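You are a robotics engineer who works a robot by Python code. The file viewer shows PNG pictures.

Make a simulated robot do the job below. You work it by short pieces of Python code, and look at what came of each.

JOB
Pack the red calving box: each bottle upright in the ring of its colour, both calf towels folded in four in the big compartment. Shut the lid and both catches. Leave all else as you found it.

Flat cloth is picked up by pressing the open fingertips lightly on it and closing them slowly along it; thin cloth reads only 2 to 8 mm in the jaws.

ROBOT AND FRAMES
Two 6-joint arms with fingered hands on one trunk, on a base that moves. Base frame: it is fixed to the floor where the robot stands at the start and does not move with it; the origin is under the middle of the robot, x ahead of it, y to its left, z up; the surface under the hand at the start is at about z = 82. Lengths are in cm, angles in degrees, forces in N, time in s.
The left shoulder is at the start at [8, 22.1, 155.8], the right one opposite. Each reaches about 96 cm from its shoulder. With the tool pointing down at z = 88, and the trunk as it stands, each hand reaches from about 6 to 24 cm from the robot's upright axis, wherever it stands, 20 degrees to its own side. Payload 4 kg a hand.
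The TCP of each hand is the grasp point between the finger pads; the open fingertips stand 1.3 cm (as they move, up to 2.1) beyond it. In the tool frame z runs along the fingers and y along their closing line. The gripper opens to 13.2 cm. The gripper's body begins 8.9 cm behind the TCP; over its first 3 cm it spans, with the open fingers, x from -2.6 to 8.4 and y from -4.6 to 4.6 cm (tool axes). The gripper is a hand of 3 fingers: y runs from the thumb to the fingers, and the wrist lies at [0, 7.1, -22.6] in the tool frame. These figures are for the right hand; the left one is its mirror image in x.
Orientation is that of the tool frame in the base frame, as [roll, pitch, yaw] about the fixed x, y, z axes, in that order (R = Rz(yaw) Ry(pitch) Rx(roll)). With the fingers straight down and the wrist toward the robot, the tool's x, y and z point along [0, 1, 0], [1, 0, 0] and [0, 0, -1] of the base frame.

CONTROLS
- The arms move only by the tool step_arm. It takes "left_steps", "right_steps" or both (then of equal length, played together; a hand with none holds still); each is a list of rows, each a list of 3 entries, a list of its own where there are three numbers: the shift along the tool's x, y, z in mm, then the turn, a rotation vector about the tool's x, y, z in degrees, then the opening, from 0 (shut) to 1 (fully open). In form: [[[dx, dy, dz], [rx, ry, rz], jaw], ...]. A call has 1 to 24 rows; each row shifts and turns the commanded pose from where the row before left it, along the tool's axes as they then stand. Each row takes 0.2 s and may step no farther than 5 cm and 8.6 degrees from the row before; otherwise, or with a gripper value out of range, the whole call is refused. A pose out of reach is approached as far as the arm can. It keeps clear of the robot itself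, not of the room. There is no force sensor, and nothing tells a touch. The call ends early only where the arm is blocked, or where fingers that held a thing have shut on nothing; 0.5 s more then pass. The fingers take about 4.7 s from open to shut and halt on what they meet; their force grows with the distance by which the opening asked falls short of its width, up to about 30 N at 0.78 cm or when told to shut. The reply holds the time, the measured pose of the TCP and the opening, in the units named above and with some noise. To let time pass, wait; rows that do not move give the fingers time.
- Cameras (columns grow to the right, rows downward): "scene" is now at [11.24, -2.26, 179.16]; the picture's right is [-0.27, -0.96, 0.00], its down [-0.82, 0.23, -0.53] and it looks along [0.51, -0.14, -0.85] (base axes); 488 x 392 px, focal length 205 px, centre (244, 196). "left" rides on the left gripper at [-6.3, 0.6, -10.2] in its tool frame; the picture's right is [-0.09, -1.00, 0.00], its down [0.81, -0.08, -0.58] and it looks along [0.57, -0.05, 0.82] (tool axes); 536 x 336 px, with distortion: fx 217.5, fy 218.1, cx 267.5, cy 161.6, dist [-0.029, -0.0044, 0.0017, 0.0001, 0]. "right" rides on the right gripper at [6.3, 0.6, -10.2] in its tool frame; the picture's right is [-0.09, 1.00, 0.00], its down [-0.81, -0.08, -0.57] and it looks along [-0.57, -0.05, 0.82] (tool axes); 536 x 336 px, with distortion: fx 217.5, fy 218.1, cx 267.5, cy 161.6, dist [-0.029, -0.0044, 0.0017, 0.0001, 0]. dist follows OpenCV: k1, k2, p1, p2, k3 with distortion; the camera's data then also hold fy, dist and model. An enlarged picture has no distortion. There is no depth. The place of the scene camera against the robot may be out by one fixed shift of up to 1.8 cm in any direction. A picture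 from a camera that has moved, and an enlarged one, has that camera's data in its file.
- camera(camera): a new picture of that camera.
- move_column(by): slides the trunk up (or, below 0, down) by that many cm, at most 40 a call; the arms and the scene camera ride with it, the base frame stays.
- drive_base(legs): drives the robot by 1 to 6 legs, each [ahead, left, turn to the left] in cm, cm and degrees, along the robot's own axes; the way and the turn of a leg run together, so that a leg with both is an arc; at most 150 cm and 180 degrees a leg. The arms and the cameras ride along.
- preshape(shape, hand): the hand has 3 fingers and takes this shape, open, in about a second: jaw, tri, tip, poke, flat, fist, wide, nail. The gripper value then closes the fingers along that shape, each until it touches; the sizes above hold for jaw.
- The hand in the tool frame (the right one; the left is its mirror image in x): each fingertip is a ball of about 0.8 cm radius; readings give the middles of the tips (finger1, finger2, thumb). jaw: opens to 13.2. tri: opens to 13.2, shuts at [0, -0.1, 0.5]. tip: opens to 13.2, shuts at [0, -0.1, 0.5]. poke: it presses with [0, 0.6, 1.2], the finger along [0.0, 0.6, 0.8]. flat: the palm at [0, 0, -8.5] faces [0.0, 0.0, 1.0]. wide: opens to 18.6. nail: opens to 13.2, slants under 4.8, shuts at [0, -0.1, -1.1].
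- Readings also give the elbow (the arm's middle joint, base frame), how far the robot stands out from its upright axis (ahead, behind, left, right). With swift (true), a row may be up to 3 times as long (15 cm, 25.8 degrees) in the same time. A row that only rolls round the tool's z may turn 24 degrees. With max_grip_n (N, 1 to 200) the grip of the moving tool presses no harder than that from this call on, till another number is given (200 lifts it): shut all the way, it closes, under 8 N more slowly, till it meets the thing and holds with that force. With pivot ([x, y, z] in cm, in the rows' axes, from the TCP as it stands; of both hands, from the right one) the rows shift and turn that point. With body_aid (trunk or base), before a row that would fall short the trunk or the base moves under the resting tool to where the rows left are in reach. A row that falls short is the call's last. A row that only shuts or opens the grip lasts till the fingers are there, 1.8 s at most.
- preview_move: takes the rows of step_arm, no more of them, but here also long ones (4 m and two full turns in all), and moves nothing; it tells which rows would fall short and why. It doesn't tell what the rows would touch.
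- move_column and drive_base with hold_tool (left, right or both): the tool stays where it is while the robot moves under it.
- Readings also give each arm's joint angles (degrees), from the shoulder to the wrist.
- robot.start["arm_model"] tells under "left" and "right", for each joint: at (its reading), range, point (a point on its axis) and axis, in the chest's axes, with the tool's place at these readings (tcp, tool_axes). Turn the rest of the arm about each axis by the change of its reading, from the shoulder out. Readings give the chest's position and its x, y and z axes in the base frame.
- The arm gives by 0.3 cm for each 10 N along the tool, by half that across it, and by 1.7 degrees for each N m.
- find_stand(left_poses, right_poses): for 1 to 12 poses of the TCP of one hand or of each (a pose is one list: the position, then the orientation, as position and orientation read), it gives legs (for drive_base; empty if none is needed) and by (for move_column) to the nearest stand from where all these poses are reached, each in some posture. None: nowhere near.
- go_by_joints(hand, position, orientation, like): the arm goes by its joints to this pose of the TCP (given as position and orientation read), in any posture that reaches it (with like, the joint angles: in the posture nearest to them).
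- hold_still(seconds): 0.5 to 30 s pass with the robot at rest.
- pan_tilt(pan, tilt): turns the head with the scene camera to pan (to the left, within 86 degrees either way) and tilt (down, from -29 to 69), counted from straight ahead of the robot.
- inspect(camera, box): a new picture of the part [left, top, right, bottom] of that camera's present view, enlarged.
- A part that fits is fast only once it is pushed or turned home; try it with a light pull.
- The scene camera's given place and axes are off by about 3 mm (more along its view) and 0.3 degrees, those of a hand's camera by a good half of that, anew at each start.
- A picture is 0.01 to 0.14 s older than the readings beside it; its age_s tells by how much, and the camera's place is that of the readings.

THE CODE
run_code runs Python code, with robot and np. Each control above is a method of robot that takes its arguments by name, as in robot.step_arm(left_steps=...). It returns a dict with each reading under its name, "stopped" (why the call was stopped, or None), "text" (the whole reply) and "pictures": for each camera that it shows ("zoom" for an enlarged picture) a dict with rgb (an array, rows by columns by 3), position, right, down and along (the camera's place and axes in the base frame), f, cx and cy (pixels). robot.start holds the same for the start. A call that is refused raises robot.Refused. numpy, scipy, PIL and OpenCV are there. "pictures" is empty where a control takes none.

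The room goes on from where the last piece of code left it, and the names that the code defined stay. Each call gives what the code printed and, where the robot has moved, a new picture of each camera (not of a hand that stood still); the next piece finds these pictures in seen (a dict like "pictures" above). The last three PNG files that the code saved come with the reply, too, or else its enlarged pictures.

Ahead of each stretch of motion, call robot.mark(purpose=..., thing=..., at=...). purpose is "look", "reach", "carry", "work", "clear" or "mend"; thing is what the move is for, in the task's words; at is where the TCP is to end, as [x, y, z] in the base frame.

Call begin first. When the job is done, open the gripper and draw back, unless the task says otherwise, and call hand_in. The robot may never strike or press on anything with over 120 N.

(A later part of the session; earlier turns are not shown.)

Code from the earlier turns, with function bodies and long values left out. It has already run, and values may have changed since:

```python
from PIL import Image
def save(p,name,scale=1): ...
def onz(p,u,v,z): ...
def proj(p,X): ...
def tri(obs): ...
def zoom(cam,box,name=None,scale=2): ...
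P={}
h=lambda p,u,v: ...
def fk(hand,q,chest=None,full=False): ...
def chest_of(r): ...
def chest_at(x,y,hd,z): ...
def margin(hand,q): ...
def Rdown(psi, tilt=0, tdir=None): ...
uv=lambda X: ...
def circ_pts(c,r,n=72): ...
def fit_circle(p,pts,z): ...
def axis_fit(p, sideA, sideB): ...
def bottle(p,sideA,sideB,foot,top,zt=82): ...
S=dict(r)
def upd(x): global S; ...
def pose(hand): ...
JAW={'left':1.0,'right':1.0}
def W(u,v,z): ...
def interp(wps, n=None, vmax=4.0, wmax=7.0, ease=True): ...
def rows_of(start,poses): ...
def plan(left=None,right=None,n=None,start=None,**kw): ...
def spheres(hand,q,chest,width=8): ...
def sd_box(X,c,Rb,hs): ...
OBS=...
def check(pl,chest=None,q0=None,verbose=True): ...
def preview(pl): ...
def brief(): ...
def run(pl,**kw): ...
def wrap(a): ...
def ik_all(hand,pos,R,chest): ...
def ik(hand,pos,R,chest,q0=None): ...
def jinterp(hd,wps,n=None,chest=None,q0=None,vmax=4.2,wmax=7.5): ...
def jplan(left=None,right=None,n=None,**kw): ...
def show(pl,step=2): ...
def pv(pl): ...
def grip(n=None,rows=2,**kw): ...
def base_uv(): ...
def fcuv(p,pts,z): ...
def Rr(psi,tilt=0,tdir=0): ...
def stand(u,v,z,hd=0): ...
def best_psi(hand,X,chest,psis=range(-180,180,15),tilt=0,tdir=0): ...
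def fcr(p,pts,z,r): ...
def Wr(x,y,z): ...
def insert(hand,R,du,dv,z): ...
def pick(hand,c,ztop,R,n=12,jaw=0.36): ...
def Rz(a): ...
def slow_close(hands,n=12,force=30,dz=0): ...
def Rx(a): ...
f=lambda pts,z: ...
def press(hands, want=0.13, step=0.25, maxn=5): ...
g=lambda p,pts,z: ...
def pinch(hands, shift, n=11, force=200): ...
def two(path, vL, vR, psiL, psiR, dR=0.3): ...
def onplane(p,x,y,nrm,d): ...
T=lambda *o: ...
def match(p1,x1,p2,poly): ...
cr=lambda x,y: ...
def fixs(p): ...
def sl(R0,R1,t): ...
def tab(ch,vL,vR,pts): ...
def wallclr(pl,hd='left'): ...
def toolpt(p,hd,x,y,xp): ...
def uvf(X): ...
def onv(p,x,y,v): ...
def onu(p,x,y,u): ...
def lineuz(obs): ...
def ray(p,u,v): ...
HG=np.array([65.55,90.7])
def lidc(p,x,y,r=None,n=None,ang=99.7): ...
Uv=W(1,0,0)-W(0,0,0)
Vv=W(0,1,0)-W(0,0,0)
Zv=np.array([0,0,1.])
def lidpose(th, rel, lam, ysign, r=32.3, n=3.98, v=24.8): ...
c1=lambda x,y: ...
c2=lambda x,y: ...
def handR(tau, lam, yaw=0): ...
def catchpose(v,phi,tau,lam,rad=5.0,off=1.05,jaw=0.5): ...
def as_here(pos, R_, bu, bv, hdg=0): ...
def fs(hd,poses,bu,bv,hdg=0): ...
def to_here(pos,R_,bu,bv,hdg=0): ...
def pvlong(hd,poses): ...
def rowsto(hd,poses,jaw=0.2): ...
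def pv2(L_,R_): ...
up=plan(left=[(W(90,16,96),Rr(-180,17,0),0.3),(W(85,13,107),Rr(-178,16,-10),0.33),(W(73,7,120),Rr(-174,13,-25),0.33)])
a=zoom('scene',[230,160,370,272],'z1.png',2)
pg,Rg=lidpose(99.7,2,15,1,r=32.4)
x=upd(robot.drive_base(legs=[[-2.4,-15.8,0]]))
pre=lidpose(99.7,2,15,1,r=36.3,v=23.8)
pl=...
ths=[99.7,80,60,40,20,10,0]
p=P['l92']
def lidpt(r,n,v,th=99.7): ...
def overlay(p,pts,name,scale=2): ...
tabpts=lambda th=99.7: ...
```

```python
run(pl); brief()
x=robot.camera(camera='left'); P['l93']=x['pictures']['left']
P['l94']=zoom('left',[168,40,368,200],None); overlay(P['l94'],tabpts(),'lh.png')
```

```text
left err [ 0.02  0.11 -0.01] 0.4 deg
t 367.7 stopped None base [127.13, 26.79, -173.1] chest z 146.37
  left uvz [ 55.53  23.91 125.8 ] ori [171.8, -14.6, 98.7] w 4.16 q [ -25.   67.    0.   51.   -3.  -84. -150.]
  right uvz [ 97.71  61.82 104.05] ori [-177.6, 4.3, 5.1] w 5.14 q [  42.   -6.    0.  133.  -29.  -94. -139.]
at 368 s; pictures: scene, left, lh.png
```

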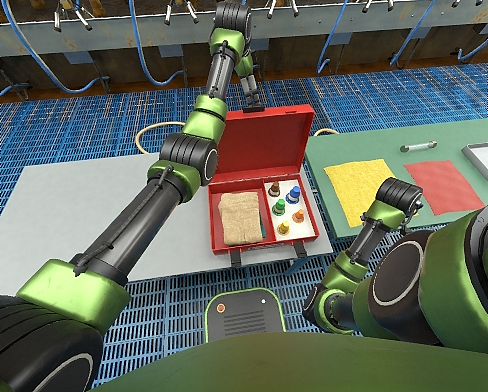

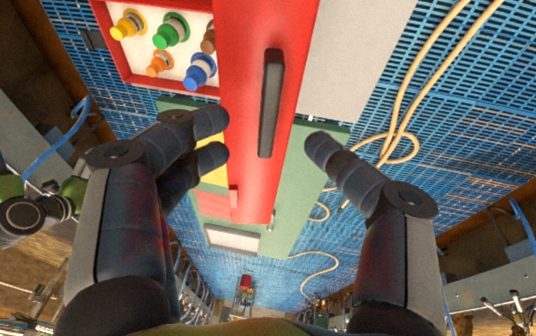

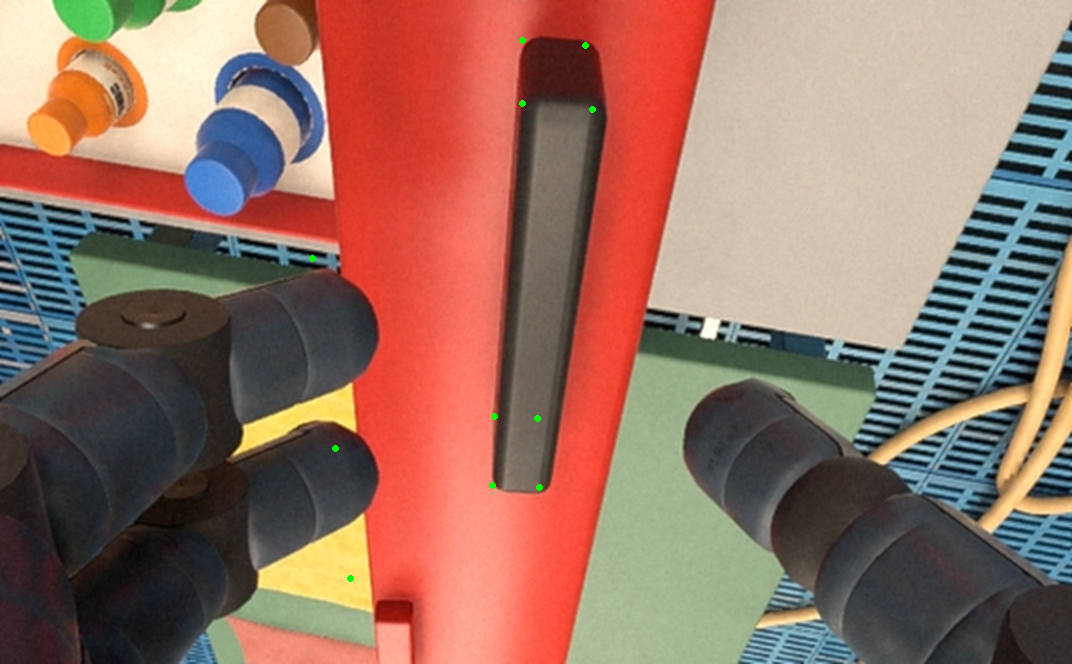

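```python
l92=P['l92']; l94=P['l94']
def rn(uz,th=99.7):
    t_=np.radians(th); d_=np.array(uz)-HG; return np.round([d_@[np.cos(t_),np.sin(t_)],d_@[-np.sin(t_),np.cos(t_)]],2)
for nm,obs in (('rim',[h(l92,880,2),h(l92,425,412),h(l94,318,2),h(l94,372,560)]),
               ('tab top inner',[h(l92,985,268),h(l92,575,545),h(l94,524,110),h(l94,497,485)]),
               ('tab base inner',[h(l92,810,184),h(l92,475,460),h(l94,520,50)])):
    s_,e_=lineuz(obs); print(nm,s_,e_,rn(s_))
print([lidc(*h(l94,*xy),r=32.8) for xy in ((519,105),(605,115),(493,486),(549,488))])
print([lidc(*h(l94,*xy),r=30.85) for xy in ((318,2),(372,560),(713,2),(568,660))])
l93=P['l93']; s92=fixs(zoom('scene',[190,160,330,272],'z1.png',2)); P['s92']=s92
```

```text
rim [ 59.86 120.74] [-0.    0.   -0.05  0.05] [30.57  0.55]
tab top inner [ 56.48 122.75] [ 0.   -0.   -0.03  0.03] [33.12  3.54]
tab base inner [ 56.91 120.71] [-0.01  0.01  0.  ] [31.04  3.46]
[{'r': 32.8, 'n': 3.45, 'v': 20.87}, {'r': 32.8, 'n': 4.62, 'v': 20.91}, {'r': 32.8, 'n': 3.51, 'v': 28.6}, {'r': 32.8, 'n': 4.64, 'v': 28.58}]
[{'r': 30.85, 'n': 0.55, 'v': 20.56}, {'r': 30.85, 'n': 0.64, 'v': 33.94}, {'r': 30.85, 'n': 6.18, 'v': 20.08}, {'r': 30.85, 'n': 6.27, 'v': 38.58}]
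at 368 s; pictures: z1.png
```

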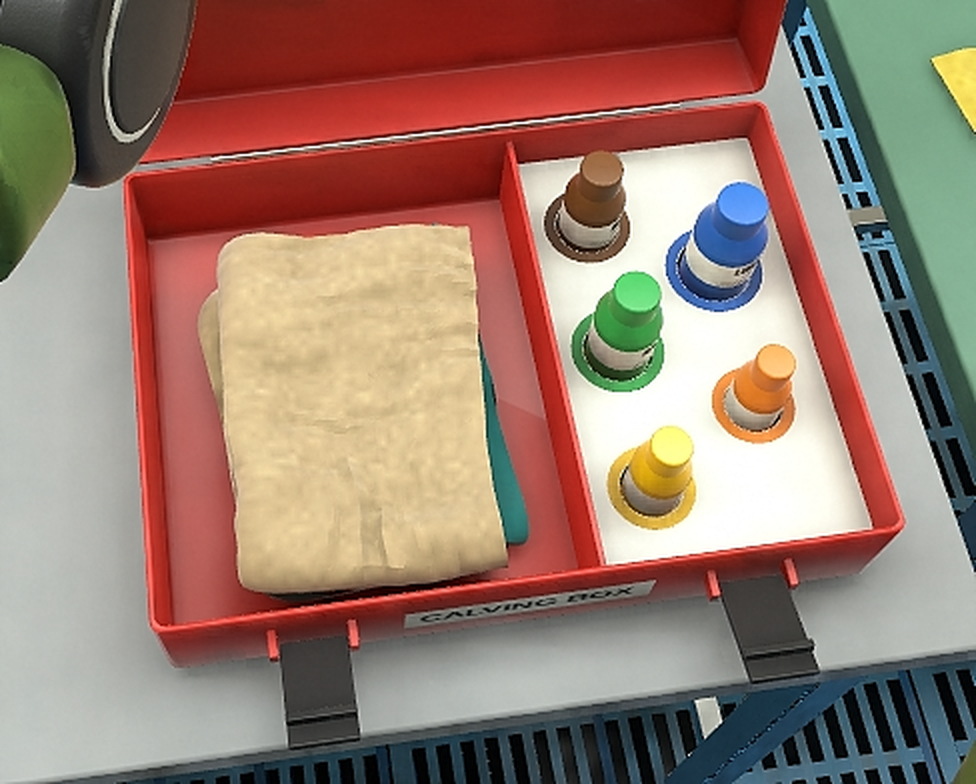

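```python
HG=np.array([65.55,90.65]); TH0=100.5
LP=lambda th:lidpose(th,-13+15*th/TH0,15,1,r=32.75,n=3.62,v=24.8)
pg,Rg=LP(TH0); print(uv(pg))
pl=plan(left=[(pg,Rg,0.24)],vmax=1.5); check(pl)
print(pv2([LP(th) for th in (TH0,80,60,40,20,10,0)],[pose('right')]))
if pv(pl):
    run(pl)
    grip(10,rows=2,left=0)
print(S['left_fingertips'],uv(pose('left')[0]))
P['l95']=zoom('left',[168,60,368,220],'lh.png')
```

```text
[ 56.02  24.8  122.19]
left 4 rows ikerr 0.00 margin 22 jump 3 q [ -25.   66.    0.   48.   -3.  -80. -149.] {'table': (42.0, 'hand(0, -3.1919999999999997, -4.5)', 3), 'box': (35.1, 'hand(0, 3.1919999999999997, -4.5)', 3), 'lid': (4.8, 'hand(0, 3.1919999999999997, -4.5)', 3)}
['every row is in reach']
preview ok
left err [-0.05  0.01  0.15] 0.2 deg
grip {'left': 0.94} None
[[-1.25, 1.17, 0.46], [1.2, 1.25, 0.49], [0.02, -1.23, 0.45]] [ 55.92  24.85 122.32]
at 371 s; pictures: scene, left, lh.png
```

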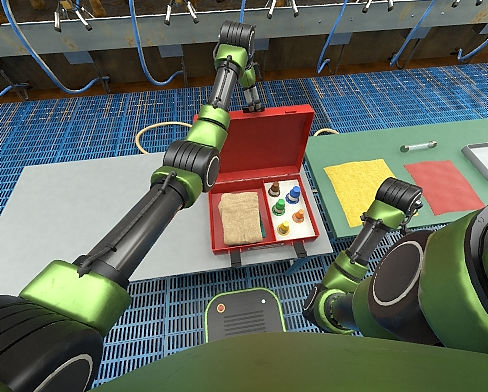

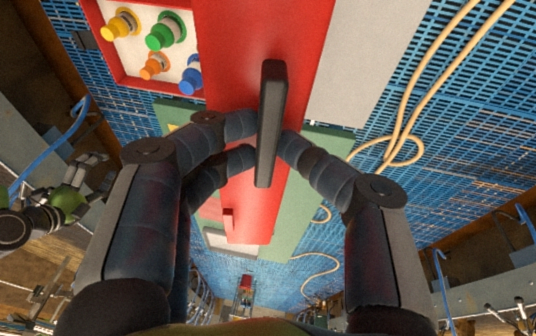

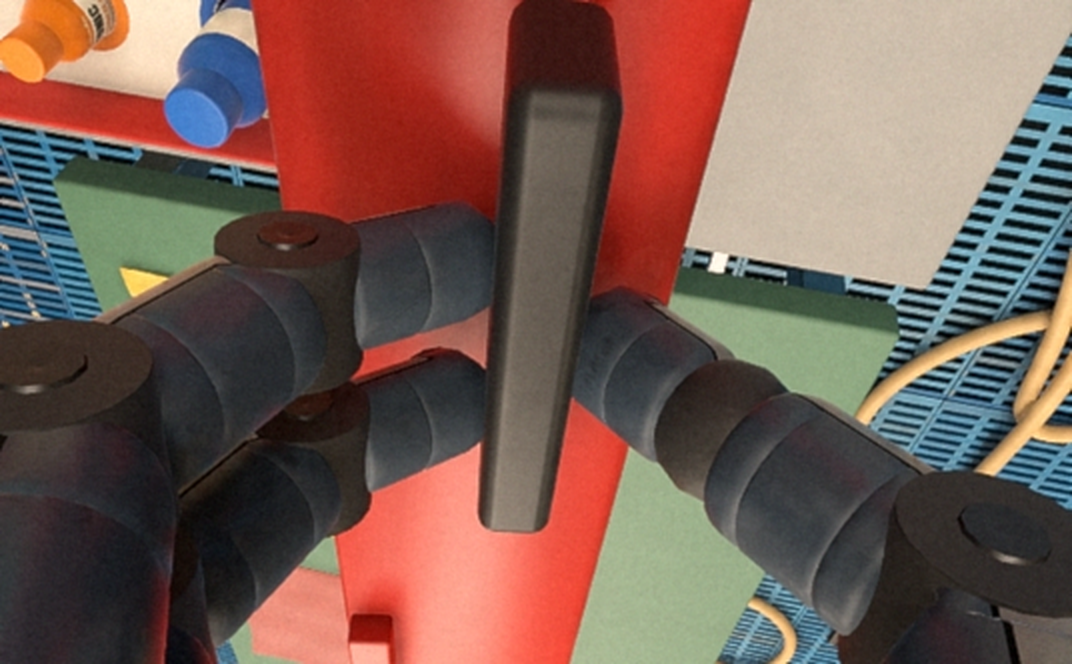

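```python
def arcplan(hd,poses,jaw): return {hd:((*pose(hd),JAW[hd]),[(p_,R_,jaw) for p_,R_ in poses])}
robot.mark(purpose='work',thing='lid',at=LP(0)[0].round(1).tolist())
pl=arcplan('left',[LP(th) for th in (98.5,95,91,87.5,86)],0)
run(pl); print(S['left_width'],S['left_fingertips'])
s96=fixs(zoom('scene',[190,160,330,272],'z1.png',2)); P['s96']=s96
```

```text
left err [0.06 0.01 0.03] 0.3 deg
0.93 [[-1.25, 1.17, 0.46], [1.2, 1.25, 0.49], [0.02, -1.23, 0.45]]
at 372 s; pictures: scene, left, z1.png
```

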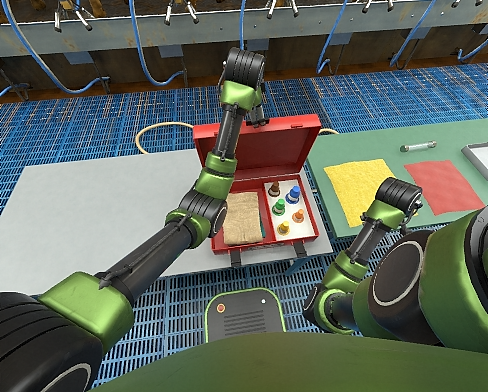

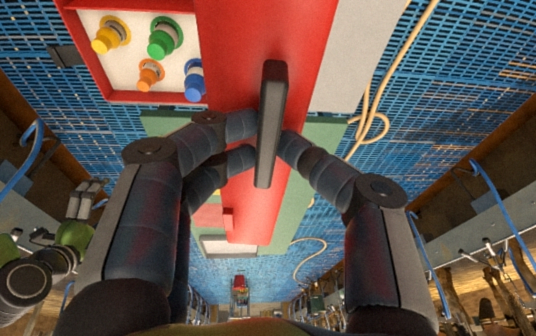

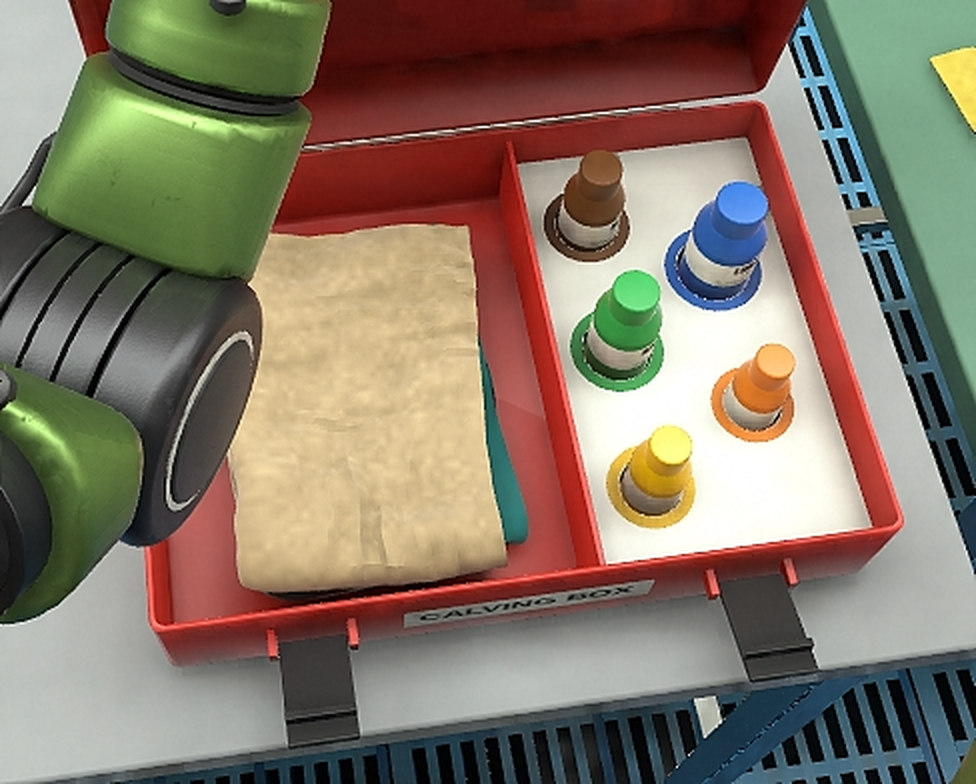

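```python
def lidobb(th):
    t_=np.radians(th); e_=np.cos(t_)*Uv+np.sin(t_)*Zv; n_=-np.sin(t_)*Uv+np.cos(t_)*Zv
    return (W(HG[0],24.8,HG[1])+15.5*e_+2.9*n_,np.stack([e_,Vv,n_],1),np.array([15.5,22,2.9]))
w=np.r_[0.6,np.ones(16),0.8,0.6,0.4,0.25]; tl_=86-np.cumsum(w)/w.sum()*(86-0.6)
q=np.array(S['left_joint angles'],float); worst=[]
for th in tl_:
    q,e=ik('left',*LP(th),chest_of(S),q)
    worst.append(min((round(float(sd_box(c_,*lidobb(th))-rad),1),nm) for nm,c_,rad in spheres('left',q,chest_of(S),1)))
qR=np.array(S['right_joint angles'],float)
print(min(worst),min((round(float(sd_box(c_,*lidobb(th))-rad),1),nm) for th in tl_ for nm,c_,rad in spheres('right',qR,chest_of(S),5)))
pl=arcplan('left',[LP(th) for th in tl_],0); check(pl); ok=pv(pl)
```

```text
(3.8, 'hand(0, -2.65, -4.5)') (10.3, 'hand(0, 3.65, -4.5)')
left 21 rows ikerr 0.00 margin 18 jump 9 q [ -88.   -8.    0.   77. -120.  -87.  -60.] {'table': (8.5, 'hand(0, 2.4, -4.5)', 20), 'box': (4.9, 'hand(0, 2.4, -4.5)', 20), 'lid': (6.8, 'hand(0, -2.4, -4.5)', 0)}
preview ok
at 372 s; pictures: scene
```

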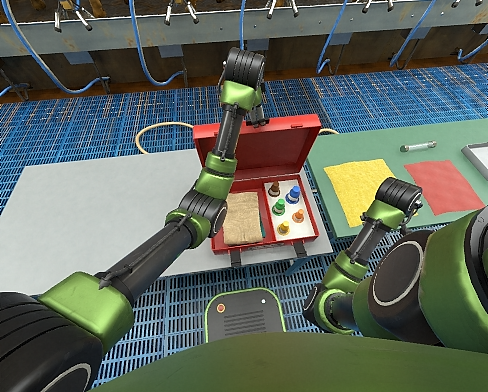

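```python
run(pl); brief(); print(S['left_fingertips'])
s97=fixs(zoom('scene',[190,160,330,272],'z1.png',2)); P['s97']=s97
x=robot.camera(camera='left'); P['l97']=x['pictures']['left']; save(P['l97'],'lh.png',2)
P['r97']=zoom('right',[356,0,536,140],'rh.png',2)
```

```text
left err [-0.06  0.05 -0.15] 0.4 deg
t 377.0 stopped None base [127.12, 26.79, -173.1] chest z 146.36
  left uvz [98.2  24.85 94.46] ori [-102.8, -3.7, 82.0] w 0.8 q [ -89.   -8.    0.   76. -120.  -88.  -60.]
  right uvz [ 97.69  61.79 104.06] ori [-177.6, 4.2, 5.1] w 5.14 q [  42.   -5.    0.  132.  -29.  -94. -139.]
[[-1.2, 1.3, 0.49], [1.14, 1.4, 0.48], [-0.04, -1.13, 0.39]]
at 377 s; pictures: scene, left, z1.png, lh.png, rh.png
```

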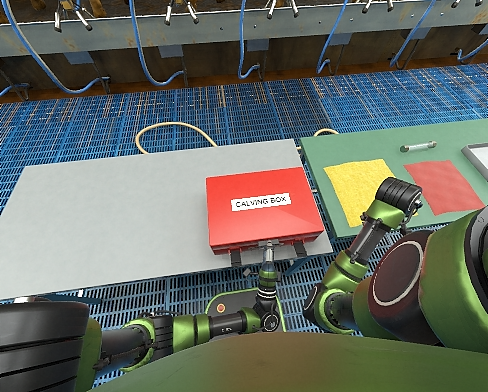

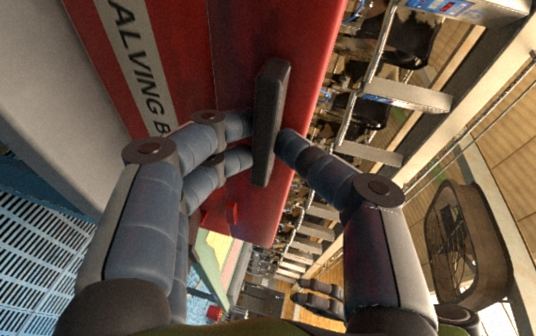

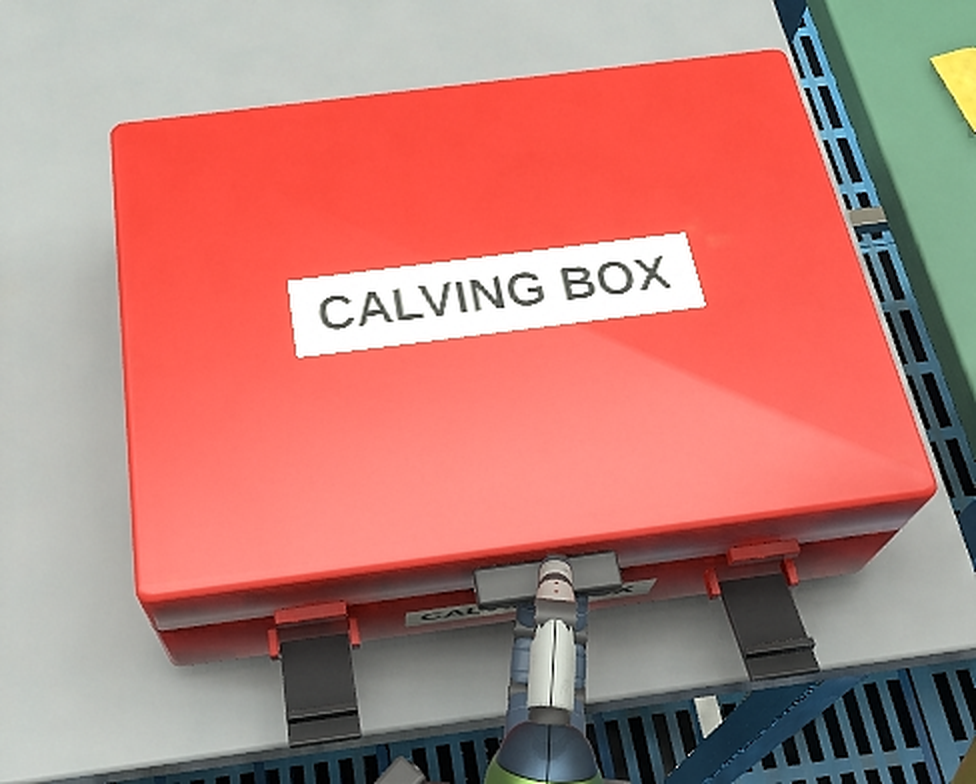

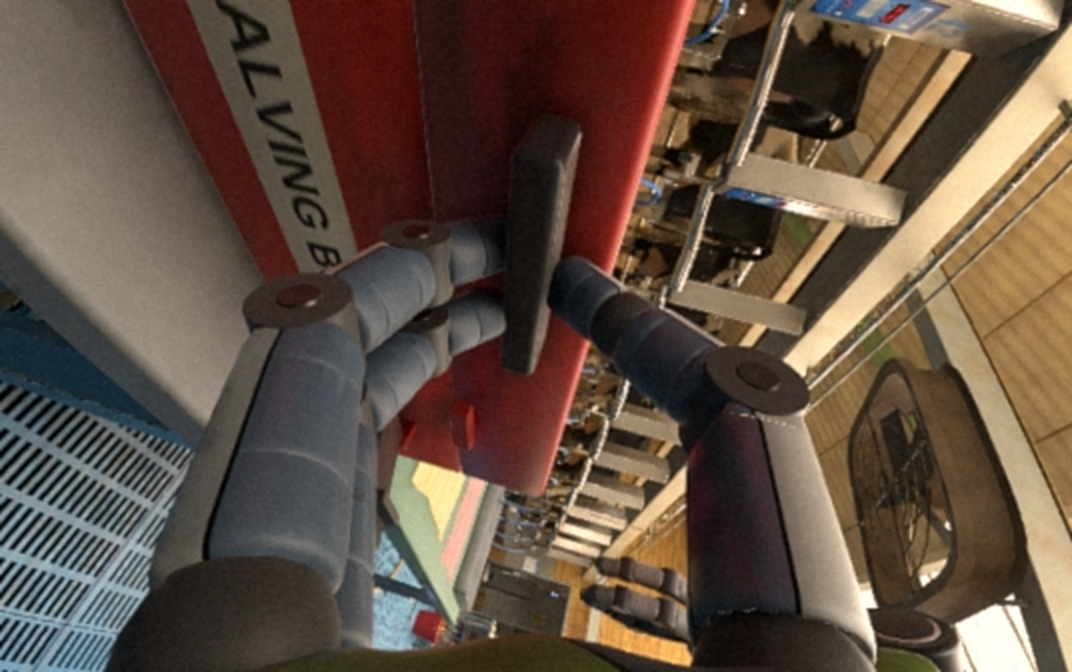

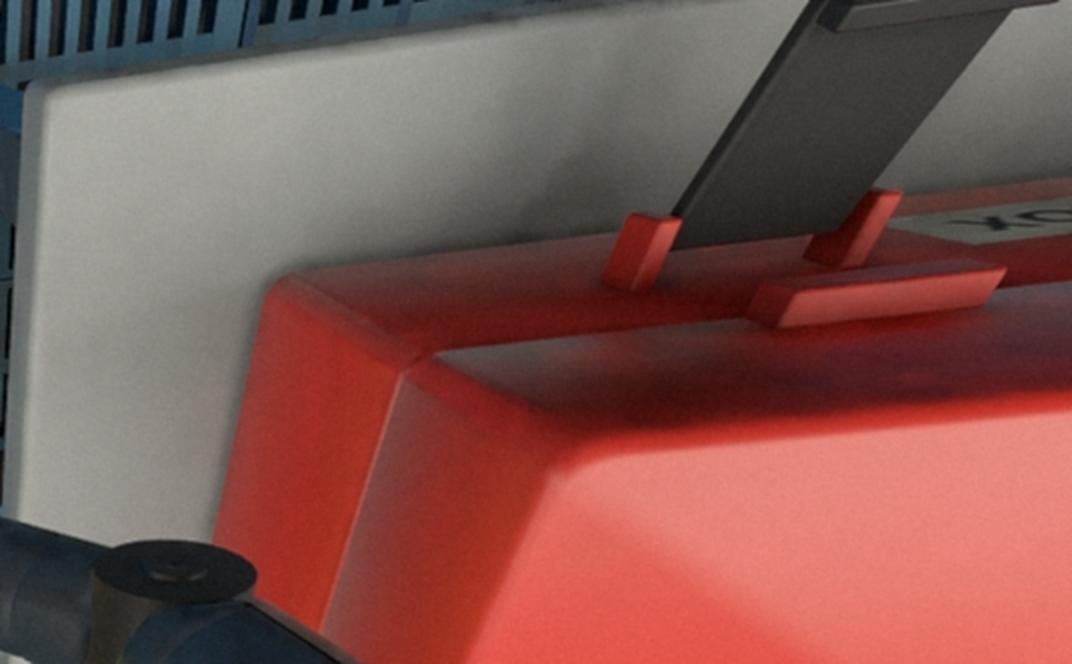

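```python
P['l98']=zoom('left',[150,0,290,110],'lh.png',2)
OBS['lid']=lidobb(0)
def armdist(qL,qR,ch,wL=6.6,wR=0):
    A_=spheres('left',qL,ch,wL); B_=spheres('right',qR,ch,wR)
    return min((round(float(np.linalg.norm(c1-c2)-r1-r2),1),n1,n2) for n1,c1,r1 in A_ for n2,c2,r2 in B_)
prs=(W(85,27,97.6),Rr(95,15,0))
for bu,bv in ((146,12),(150,12),(150,18),(154,18),(148,22)):
  for tau,lamL,lamR in ((68,15,20),(68,10,10)):
    ch=stand(bu,bv,146.4); qR,eR=ik('right',*prs,ch)
    poses=[catchpose(11.7,ph,tau,lamL) for ph in (12,50,92)]+[catchpose(37.7,ph,tau,lamR) for ph in (12,50,92)]
    o=[ik('left',*p_,ch) for p_ in poses]
    print(bu,bv,tau,lamL,'R m',round(margin('right',qR)),round(qR[3]),'L m',[round(margin('left',q)) for q,e in o],'J4',[round(q[3]) for q,e in o],'e %.1f'%max(e for q,e in o),min(armdist(q,qR,ch) for q,e in o))
```

```text
146 12 68 15 R m 14 92 L m [28, 29, 27, 36, 38, 40] J4 [86, 93, 95, 49, 59, 61] e 0.0 (1.4, 'fore', 'elbow')
146 12 68 10 R m 14 92 L m [35, 36, 35, 34, 35, 38] J4 [86, 92, 94, 38, 50, 53] e 0.0 (-1.0, 'fore', 'elbow')
150 12 68 15 R m 17 83 L m [22, 23, 21, 35, 37, 36] J4 [84, 90, 92, 44, 55, 56] e 0.0 (2.2, 'fore', 'elbow')
150 12 68 10 R m 17 83 L m [30, 31, 30, 29, 39, 43] J4 [83, 89, 91, 31, 46, 48] e 0.0 (-0.1, 'fore', 'elbow')
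150 18 68 15 R m 14 78 L m [7, 7, 4, 34, 36, 35] J4 [87, 94, 95, 59, 67, 69] e 0.0 (4.9, 'fore', 'elbow')
150 18 68 10 R m 14 78 L m [18, 19, 17, 41, 43, 43] J4 [87, 93, 95, 53, 62, 64] e 0.0 (3.1, 'fore', 'elbow')
154 18 68 15 R m 18 67 L m [1, 2, -1, 30, 32, 31] J4 [83, 90, 91, 54, 63, 64] e 0.0 (6.6, 'fore', 'elbow')
154 18 68 10 R m 18 67 L m [13, 14, 13, 39, 41, 40] J4 [83, 90, 91, 47, 57, 58] e 0.0 (4.6, 'fore', 'elbow')
148 22 68 15 R m 11 78 L m [-5, -6, -9, 35, 37, 36] J4 [90, 96, 98, 68, 76, 78] e 0.0 (5.6, 'wrist', 'elbow')
148 22 68 10 R m 11 78 L m [9, 9, 6, 41, 42, 44] J4 [90, 97, 98, 64, 71, 73] e 0.0 (4.1, 'fore', 'elbow')
at 377 s; pictures: lh.png
```

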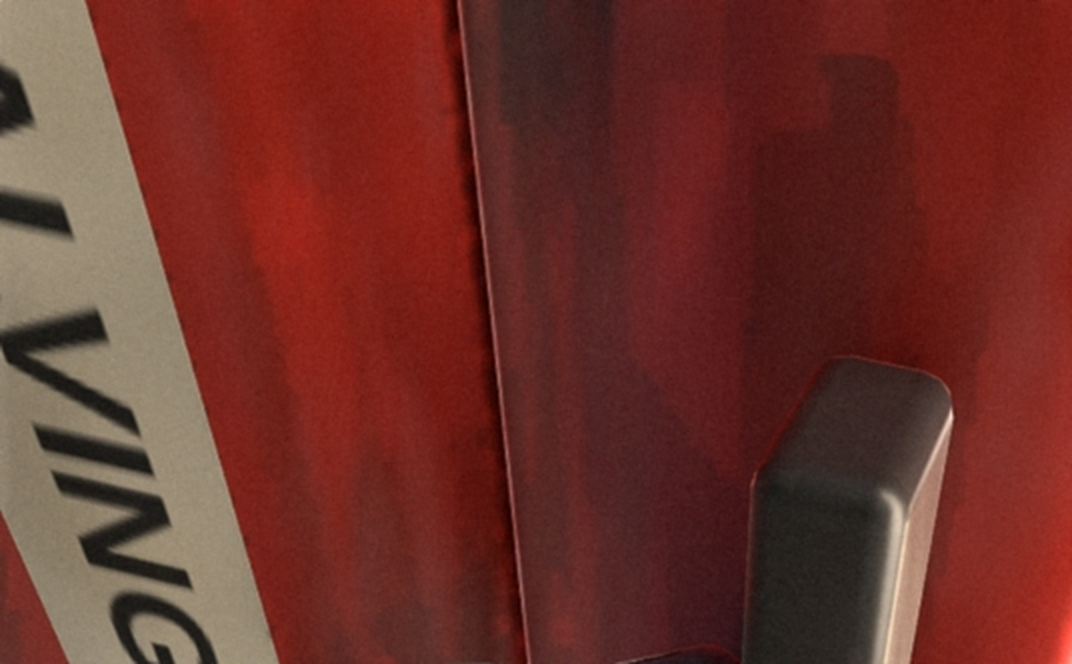

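```python
out=[]
for bu in (146,149,152):
 for bv in (14,17,20,23):
  ch=stand(bu,bv,146.4)
  poses=[catchpose(11.7,ph,68,2) for ph in (12,50,92)]+[catchpose(37.7,ph,68,13) for ph in (12,50,92)]
  o=[ik('left',*p_,ch) for p_ in poses]; mL=min(margin('left',q) for q,e in o)
  if max(e for q,e in o)>0: continue
  for pu in (74,78,82):
   for pv_ in (25,30):
    for ps,tl in ((95,8),(110,8),(110,15),(125,8)):
     qR,eR=ik('right',W(pu,pv_,97.6),Rr(ps,tl,0),ch)
     if eR>0 or qR[3]<35: continue
     d_=min(armdist(q,qR,ch)[0] for q,e in o[3:])
     out.append((round(min(mL,margin('right',qR),d_*2),1),round(mL),round(margin('right',qR)),round(qR[3]),d_,bu,bv,pu,pv_,ps,tl))
out.sort(reverse=True)
for o in out[:12]: print(o)
```

```text
(29.0, 35, 33, 35, 14.5, 152, 14, 74, 30, 110, 8)
(28.4, 31, 34, 36, 14.2, 152, 17, 74, 25, 110, 15)
(26.8, 35, 37, 39, 13.4, 152, 14, 74, 25, 125, 8)
(np.float64(26.5), 38, 27, 35, 14.9, 149, 14, 74, 25, 95, 8)
(26.2, 34, 26, 39, 13.1, 149, 17, 74, 30, 95, 8)
(26.0, 34, 32, 40, 13.0, 149, 17, 74, 25, 110, 8)
(np.float64(25.3), 25, 38, 40, 12.7, 152, 20, 74, 30, 110, 15)
(np.float64(25.3), 25, 35, 37, 13.6, 152, 20, 74, 30, 125, 8)
(np.float64(25.3), 25, 31, 40, 13.5, 152, 20, 78, 25, 110, 8)
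(25.0, 31, 40, 42, 12.5, 152, 17, 74, 30, 125, 8)
(24.6, 38, 27, 43, 12.3, 149, 14, 74, 30, 95, 8)
(np.float64(24.6), 31, 25, 35, 14.9, 152, 17, 78, 25, 95, 8)
at 377 s; pictures: none, as the robot has not moved
```

```python
robot.mark(purpose='clear',thing='lid',at=W(118.5,29,94.5).round(1).tolist())
pL,RL=pose('left')
pl=plan(left=[(pL+0.8*Uv,RL,0.22)],n=4,ease=False); run(pl,max_grip_n=200)
print(S['left_width'])
b0=base_uv()
x=upd(robot.drive_base(legs=[[-(149-b0[0]),-(16-b0[1]),0]])); print(x['stopped'],base_uv()); brief()
s99=fixs(zoom('scene',[190,130,330,242],'z1.png',2)); P['s99']=s99
x=robot.camera(camera='left'); P['l99']=x['pictures']['left']; save(P['l99'],'lh.png',2)
```

```text
left err [0.17 0.01 0.02] 0.4 deg
3.06
None [148.52  15.97 179.8 ]
t 380.1 stopped None base [145.64, 33.19, -173.5] chest z 146.36
  left uvz [118.27  28.99  94.38] ori [-103.4, -3.8, 82.3] w 2.96 q [ -91.   -8.    0.   76. -119.  -90.  -62.]
  right uvz [116.74  65.94 104.  ] ori [-177.5, 4.1, 5.2] w 5.14 q [  42.   -5.    0.  132.  -29.  -94. -139.]
at 380 s; pictures: scene, right, left, z1.png, lh.png
```

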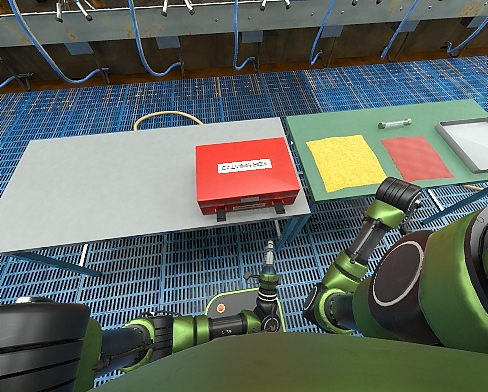

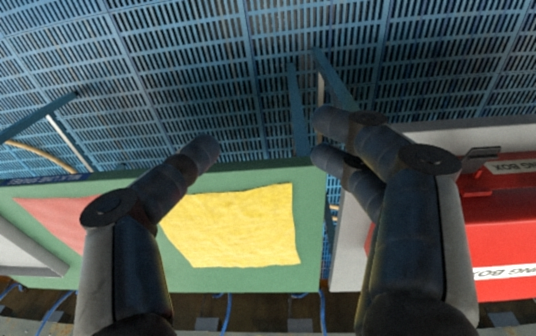

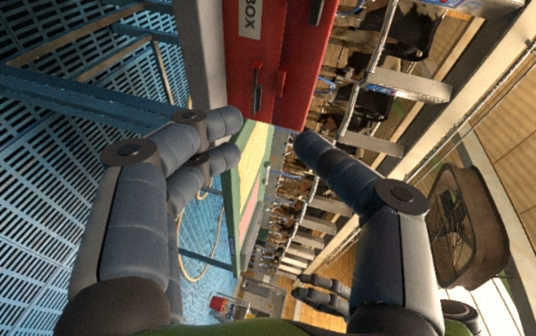

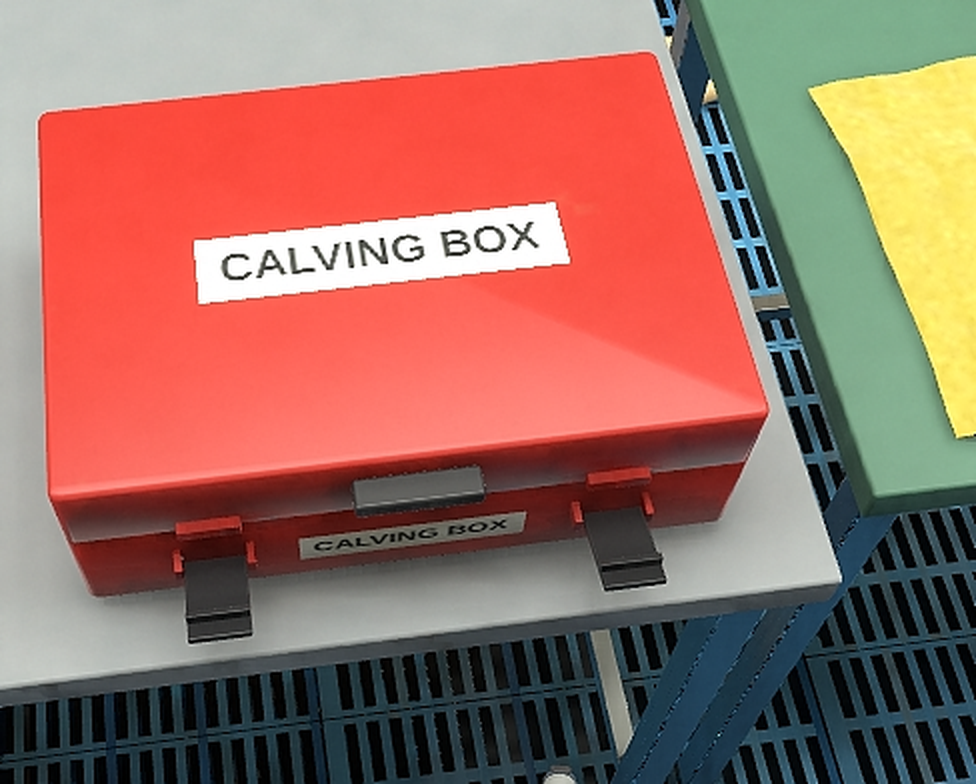

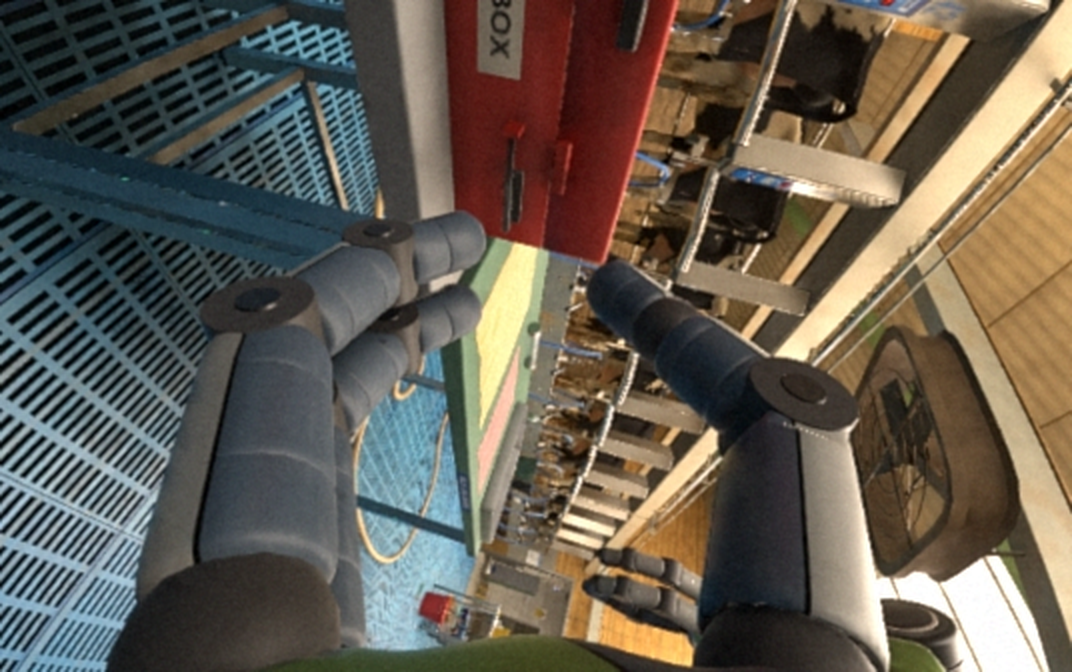

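```python
l100=zoom('left',[216,40,336,140],'lh.png',2); P['l100']=l100
s100=fixs(zoom('scene',[262,188,306,223],'z1.png',2)); P['s100']=s100
```

```text
at 380 s; pictures: lh.png, z1.png
```

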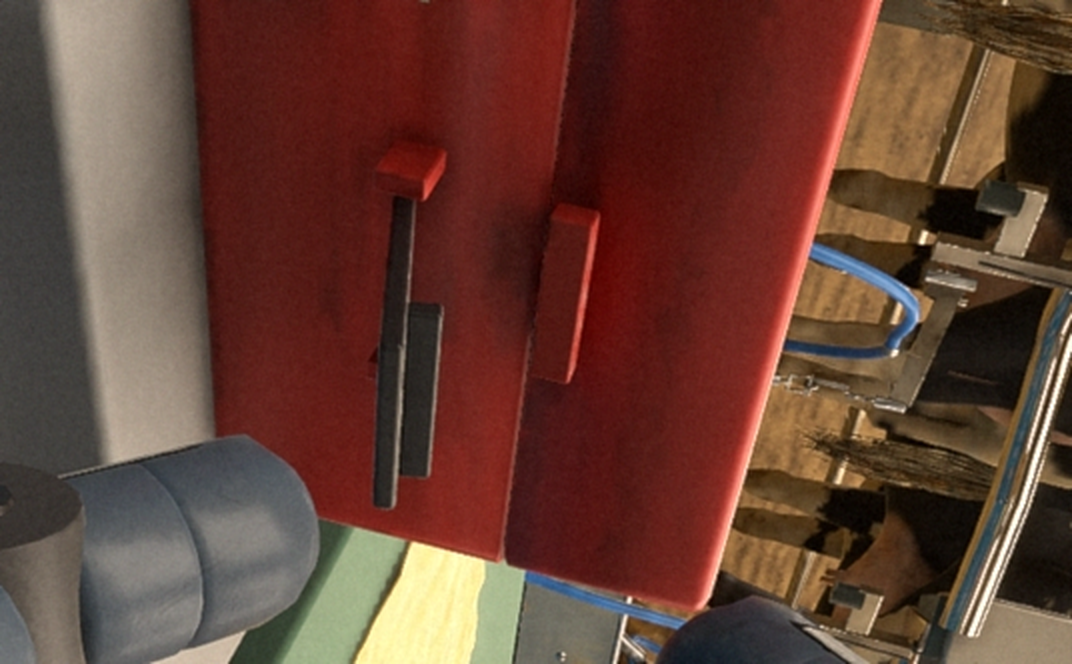

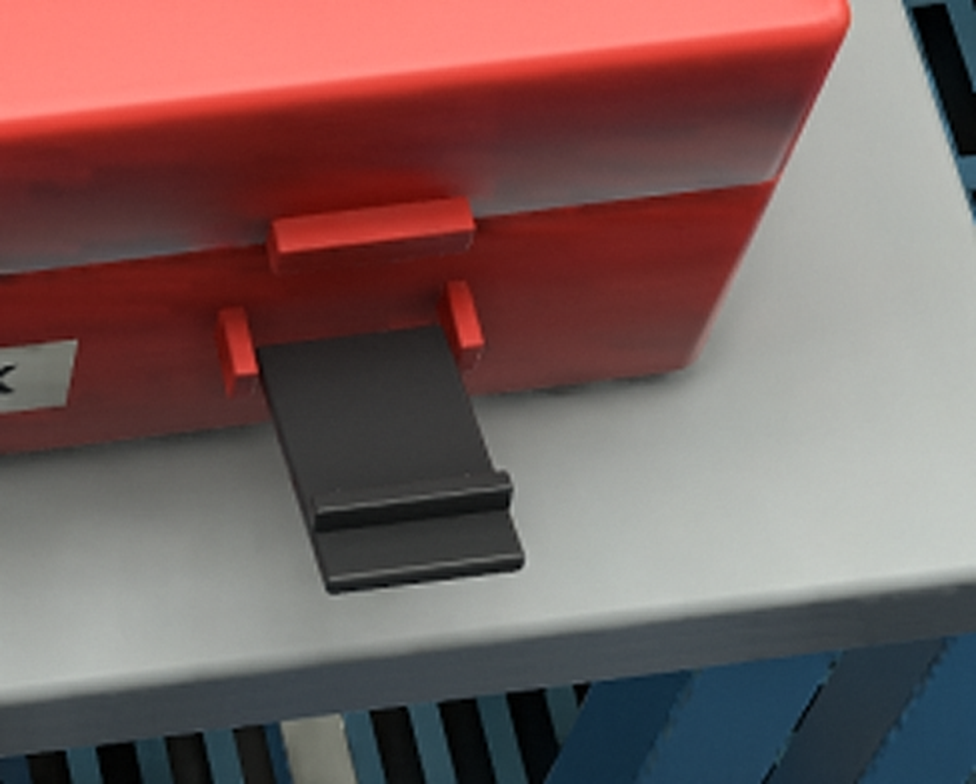

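```python
print('tip L top',T(h(s100,329,582),h(l100,403,345)),'tip R top',T(h(s100,524,560),h(l100,396,506)))
print('lug L',T(h(s100,257,373),h(l100,424,200)))
print('lip top L',T(h(s100,277,252),h(l100,592,226)),'R',T(h(s100,474,229),h(l100,569,382)))
print('lid top edge',lineuz([h(s100,10,124),h(s100,700,40),h(l100,876,5),h(l100,715,580)]))
print('seam',lineuz([h(s100,10,274),h(s100,700,191),h(l100,572,5),h(l100,505,550)]))
print('rib top',T(h(s100,317,512),h(l100,443,315)))
print(uv(np.array(l100['position'])))
```

```text
tip L top ([103.5, 35.5, 89.5], [0.1, 0.1]) tip R top ([103.5, 39.4, 89.5], [0.14, 0.14])
lug L ([98.3, 35.4, 88.3], [0.09, 0.09])
lip top L ([97.5, 35.5, 91.9], [0.07, 0.07]) R ([97.5, 39.4, 91.9], [0.11, 0.11])
lid top edge (array([96.55, 96.48]), array([-0.02,  0.02, -0.06,  0.06]))
seam (array([96.71, 90.76]), array([ 0.01, -0.01, -0.09,  0.09]))
rib top ([102.2, 35.5, 89.9], [0.1, 0.1])
[126.56  20.29  95.76]
at 380 s; pictures: none, as the robot has not moved
```

```python
CH=np.array([97.72,87.7])
CP=lambda v,ph,lam,off=1.0,rad=4.9:catchpose(v,ph,68,lam,rad=rad,off=off,jaw=0.5)
pre=CP(37.45,14,13,off=1.7,rad=9.5); und=CP(37.45,14,13,off=1.7); print(uv(pre[0]),uv(und[0]))
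pl=plan(left=[(pre[0]+W(2,-1.2,0.2),pre[1],0.5),(pre[0],pre[1],0.5)],
        right=[(W(100,47,105),Rr(98,7,-10),0.15),(W(83,29,103),Rr(108,8,0),0.0),(W(79,25.5,99.5),Rr(110,8,0),0.0)])
r_=check(pl); ok=pv(pl)
qL=np.array(S['left_joint angles'],float); qR=np.array(S['right_joint angles'],float); ds=[]
for (a1,b1,_),(a2,b2,_) in zip(pl['left'][1],pl['right'][1]):
    qL=ik('left',a1,b1,chest_of(S),qL)[0]; qR=ik('right',a2,b2,chest_of(S),qR)[0]; ds.append(armdist(qL,qR,chest_of(S))[0])
print(ds)
print(pv2([pre,und]+[CP(37.45,ph,13) for ph in (30,60,90)]+[CP(37.45,90,13,off=6),CP(11.6,14,2,off=1.7,rad=9.5)]+[CP(11.6,ph,2) for ph in (14,50,90)],[(W(79,25.5,97.2),Rr(110,8,0))]))
```

```text
[106.26  37.34  92.33] [101.8   37.34  91.22]
left 16 rows ikerr 0.00 margin 18 jump 2 q [ -73.    9.    0.   60. -119.  -73.  -54.] {'table': (10.3, 'hand(0, 4.05, -4.5)', 15), 'box': (12.9, 'hand(0, -4.05, -4.5)', 15), 'lid': (10.7, 'hand(0, -4.05, -4.5)', 15)}
right 16 rows ikerr 0.00 margin 8 jump 10 q [-19.  36.   0.  65. -43. -92. -94.] {'table': (19.0, 'hand(0, 2.4, -4.5)', 15), 'box': (11.3, 'hand(0, 2.4, -4.5)', 15), 'lid': (5.1, 'hand(0, 2.4, -4.5)', 15)}
preview ok
[8.6, 8.4, 8.1, 7.7, 7.2, 6.7, 6.1, 5.5, 4.9, 4.6, 4.7, 5.3, 6.3, 7.9, 9.7, 10.8]
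['every row is in reach']
at 380 s; pictures: scene
```

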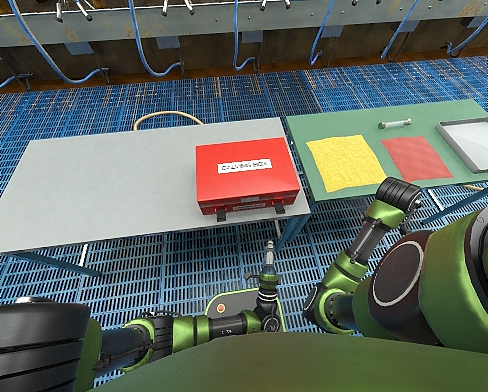

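```python
robot.mark(purpose='reach',thing='right catch',at=und[0].round(1).tolist())
run(pl); brief(); print(S['left_fingertips'],S['right_fingertips'])
x=robot.camera(camera='left'); P['l101']=x['pictures']['left']
cpts=lambda v,ph=14.5:[W(CH[0]+r_*np.cos(np.radians(ph))-0.2*np.sin(np.radians(ph)),v+dv,CH[1]+r_*np.sin(np.radians(ph))+0.2*np.cos(np.radians(ph))) for r_ in (0,6.05) for dv in (-1.95,1.95)]
overlay(P['l101'],cpts(37.45),'lh.png')
```

```text
left err [0.34 0.03 0.13] 0.3 deg
right err [ 0.37 -0.01  0.24] 0.3 deg
t 384.0 stopped None base [145.64, 33.18, -173.5] chest z 146.37
  left uvz [106.61  37.37  92.46] ori [-111.3, -4.9, 84.4] w 6.48 q [ -74.    8.    0.   61. -118.  -73.  -55.]
  right uvz [79.37 25.49 99.74] ori [-177.0, 7.6, 27.1] w 0.0 q [-19.  35.   0.  67. -43. -93. -94.]
[[-1.13, 3.92, 0.48], [1.2, 3.91, 0.58], [-0.05, -4.2, 0.38]] [[1.2, 0.45, 0.49], [-1.19, 0.27, 0.49], [0.02, -0.11, 0.16]]
at 384 s; pictures: scene, right, left, lh.png
```

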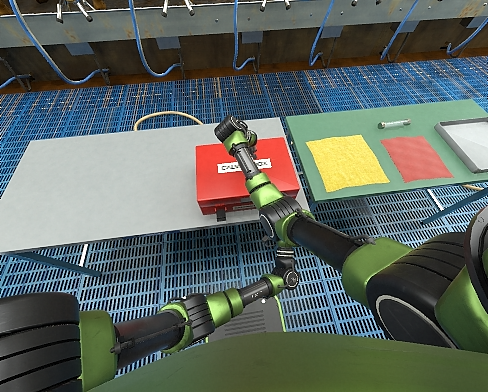

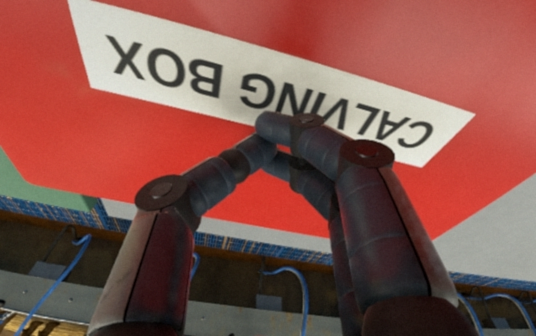

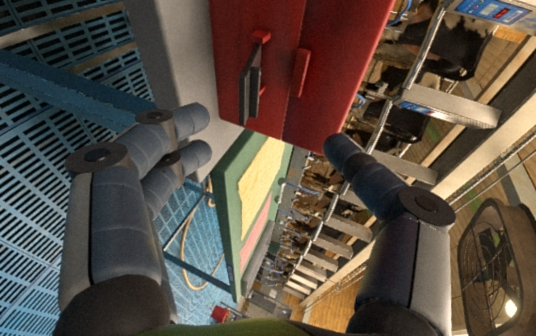

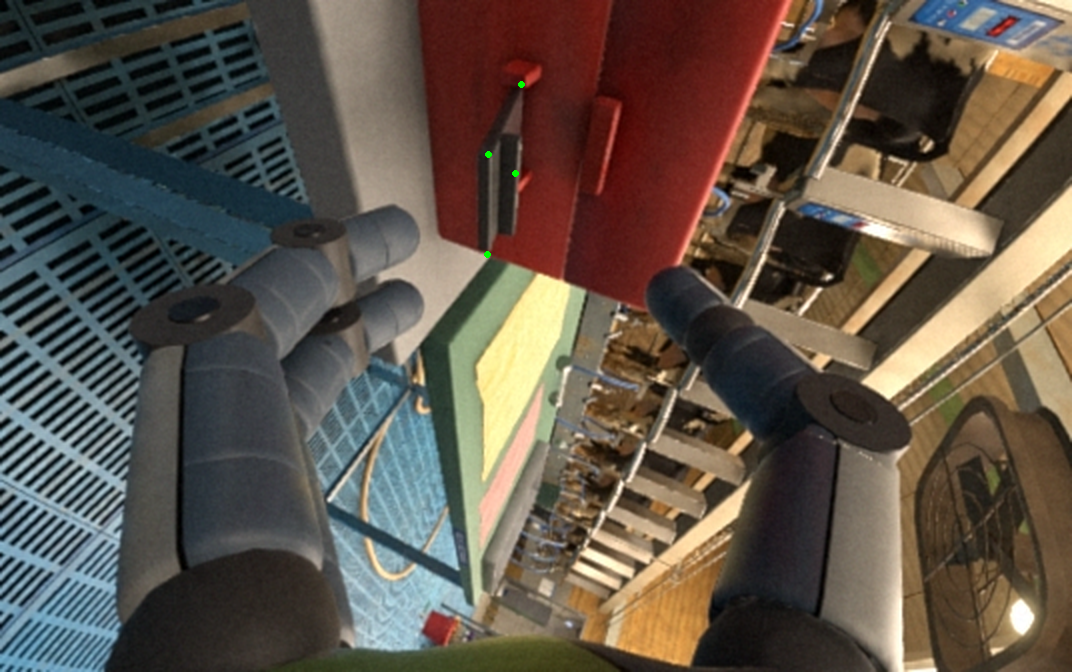

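```python
pl=plan(left=[(und[0],und[1],0.5)],right=[(W(79,25.5,97.15),Rr(110,8,0),0.0)],n=4); run(pl); brief(); print(S['left_fingertips'],S['right_fingertips'])
x=robot.camera(camera='left'); P['l102']=x['pictures']['left']; overlay(P['l102'],cpts(37.45),'lh.png')
```

```text
left err [-0.01  0.05  0.05] 0.3 deg
right err [-0.07 -0.13  0.56] 0.4 deg
t 386.2 stopped None base [145.64, 33.18, -173.5] chest z 146.37
  left uvz [101.79  37.39  91.27] ori [-111.2, -4.8, 84.5] w 6.48 q [ -67.   13.    0.   52. -123.  -70.  -48.]
  right uvz [78.93 25.37 97.71] ori [-177.5, 7.6, 26.6] w 0.06 q [-19.  36.   0.  62. -42. -90. -91.]
[[-1.13, 3.92, 0.48], [1.2, 3.91, 0.58], [-0.05, -4.2, 0.38]] [[1.19, 0.32, 0.17], [-1.19, 0.52, 0.51], [0.03, -0.53, 0.25]]
at 386 s; pictures: scene, right, left, lh.png
```

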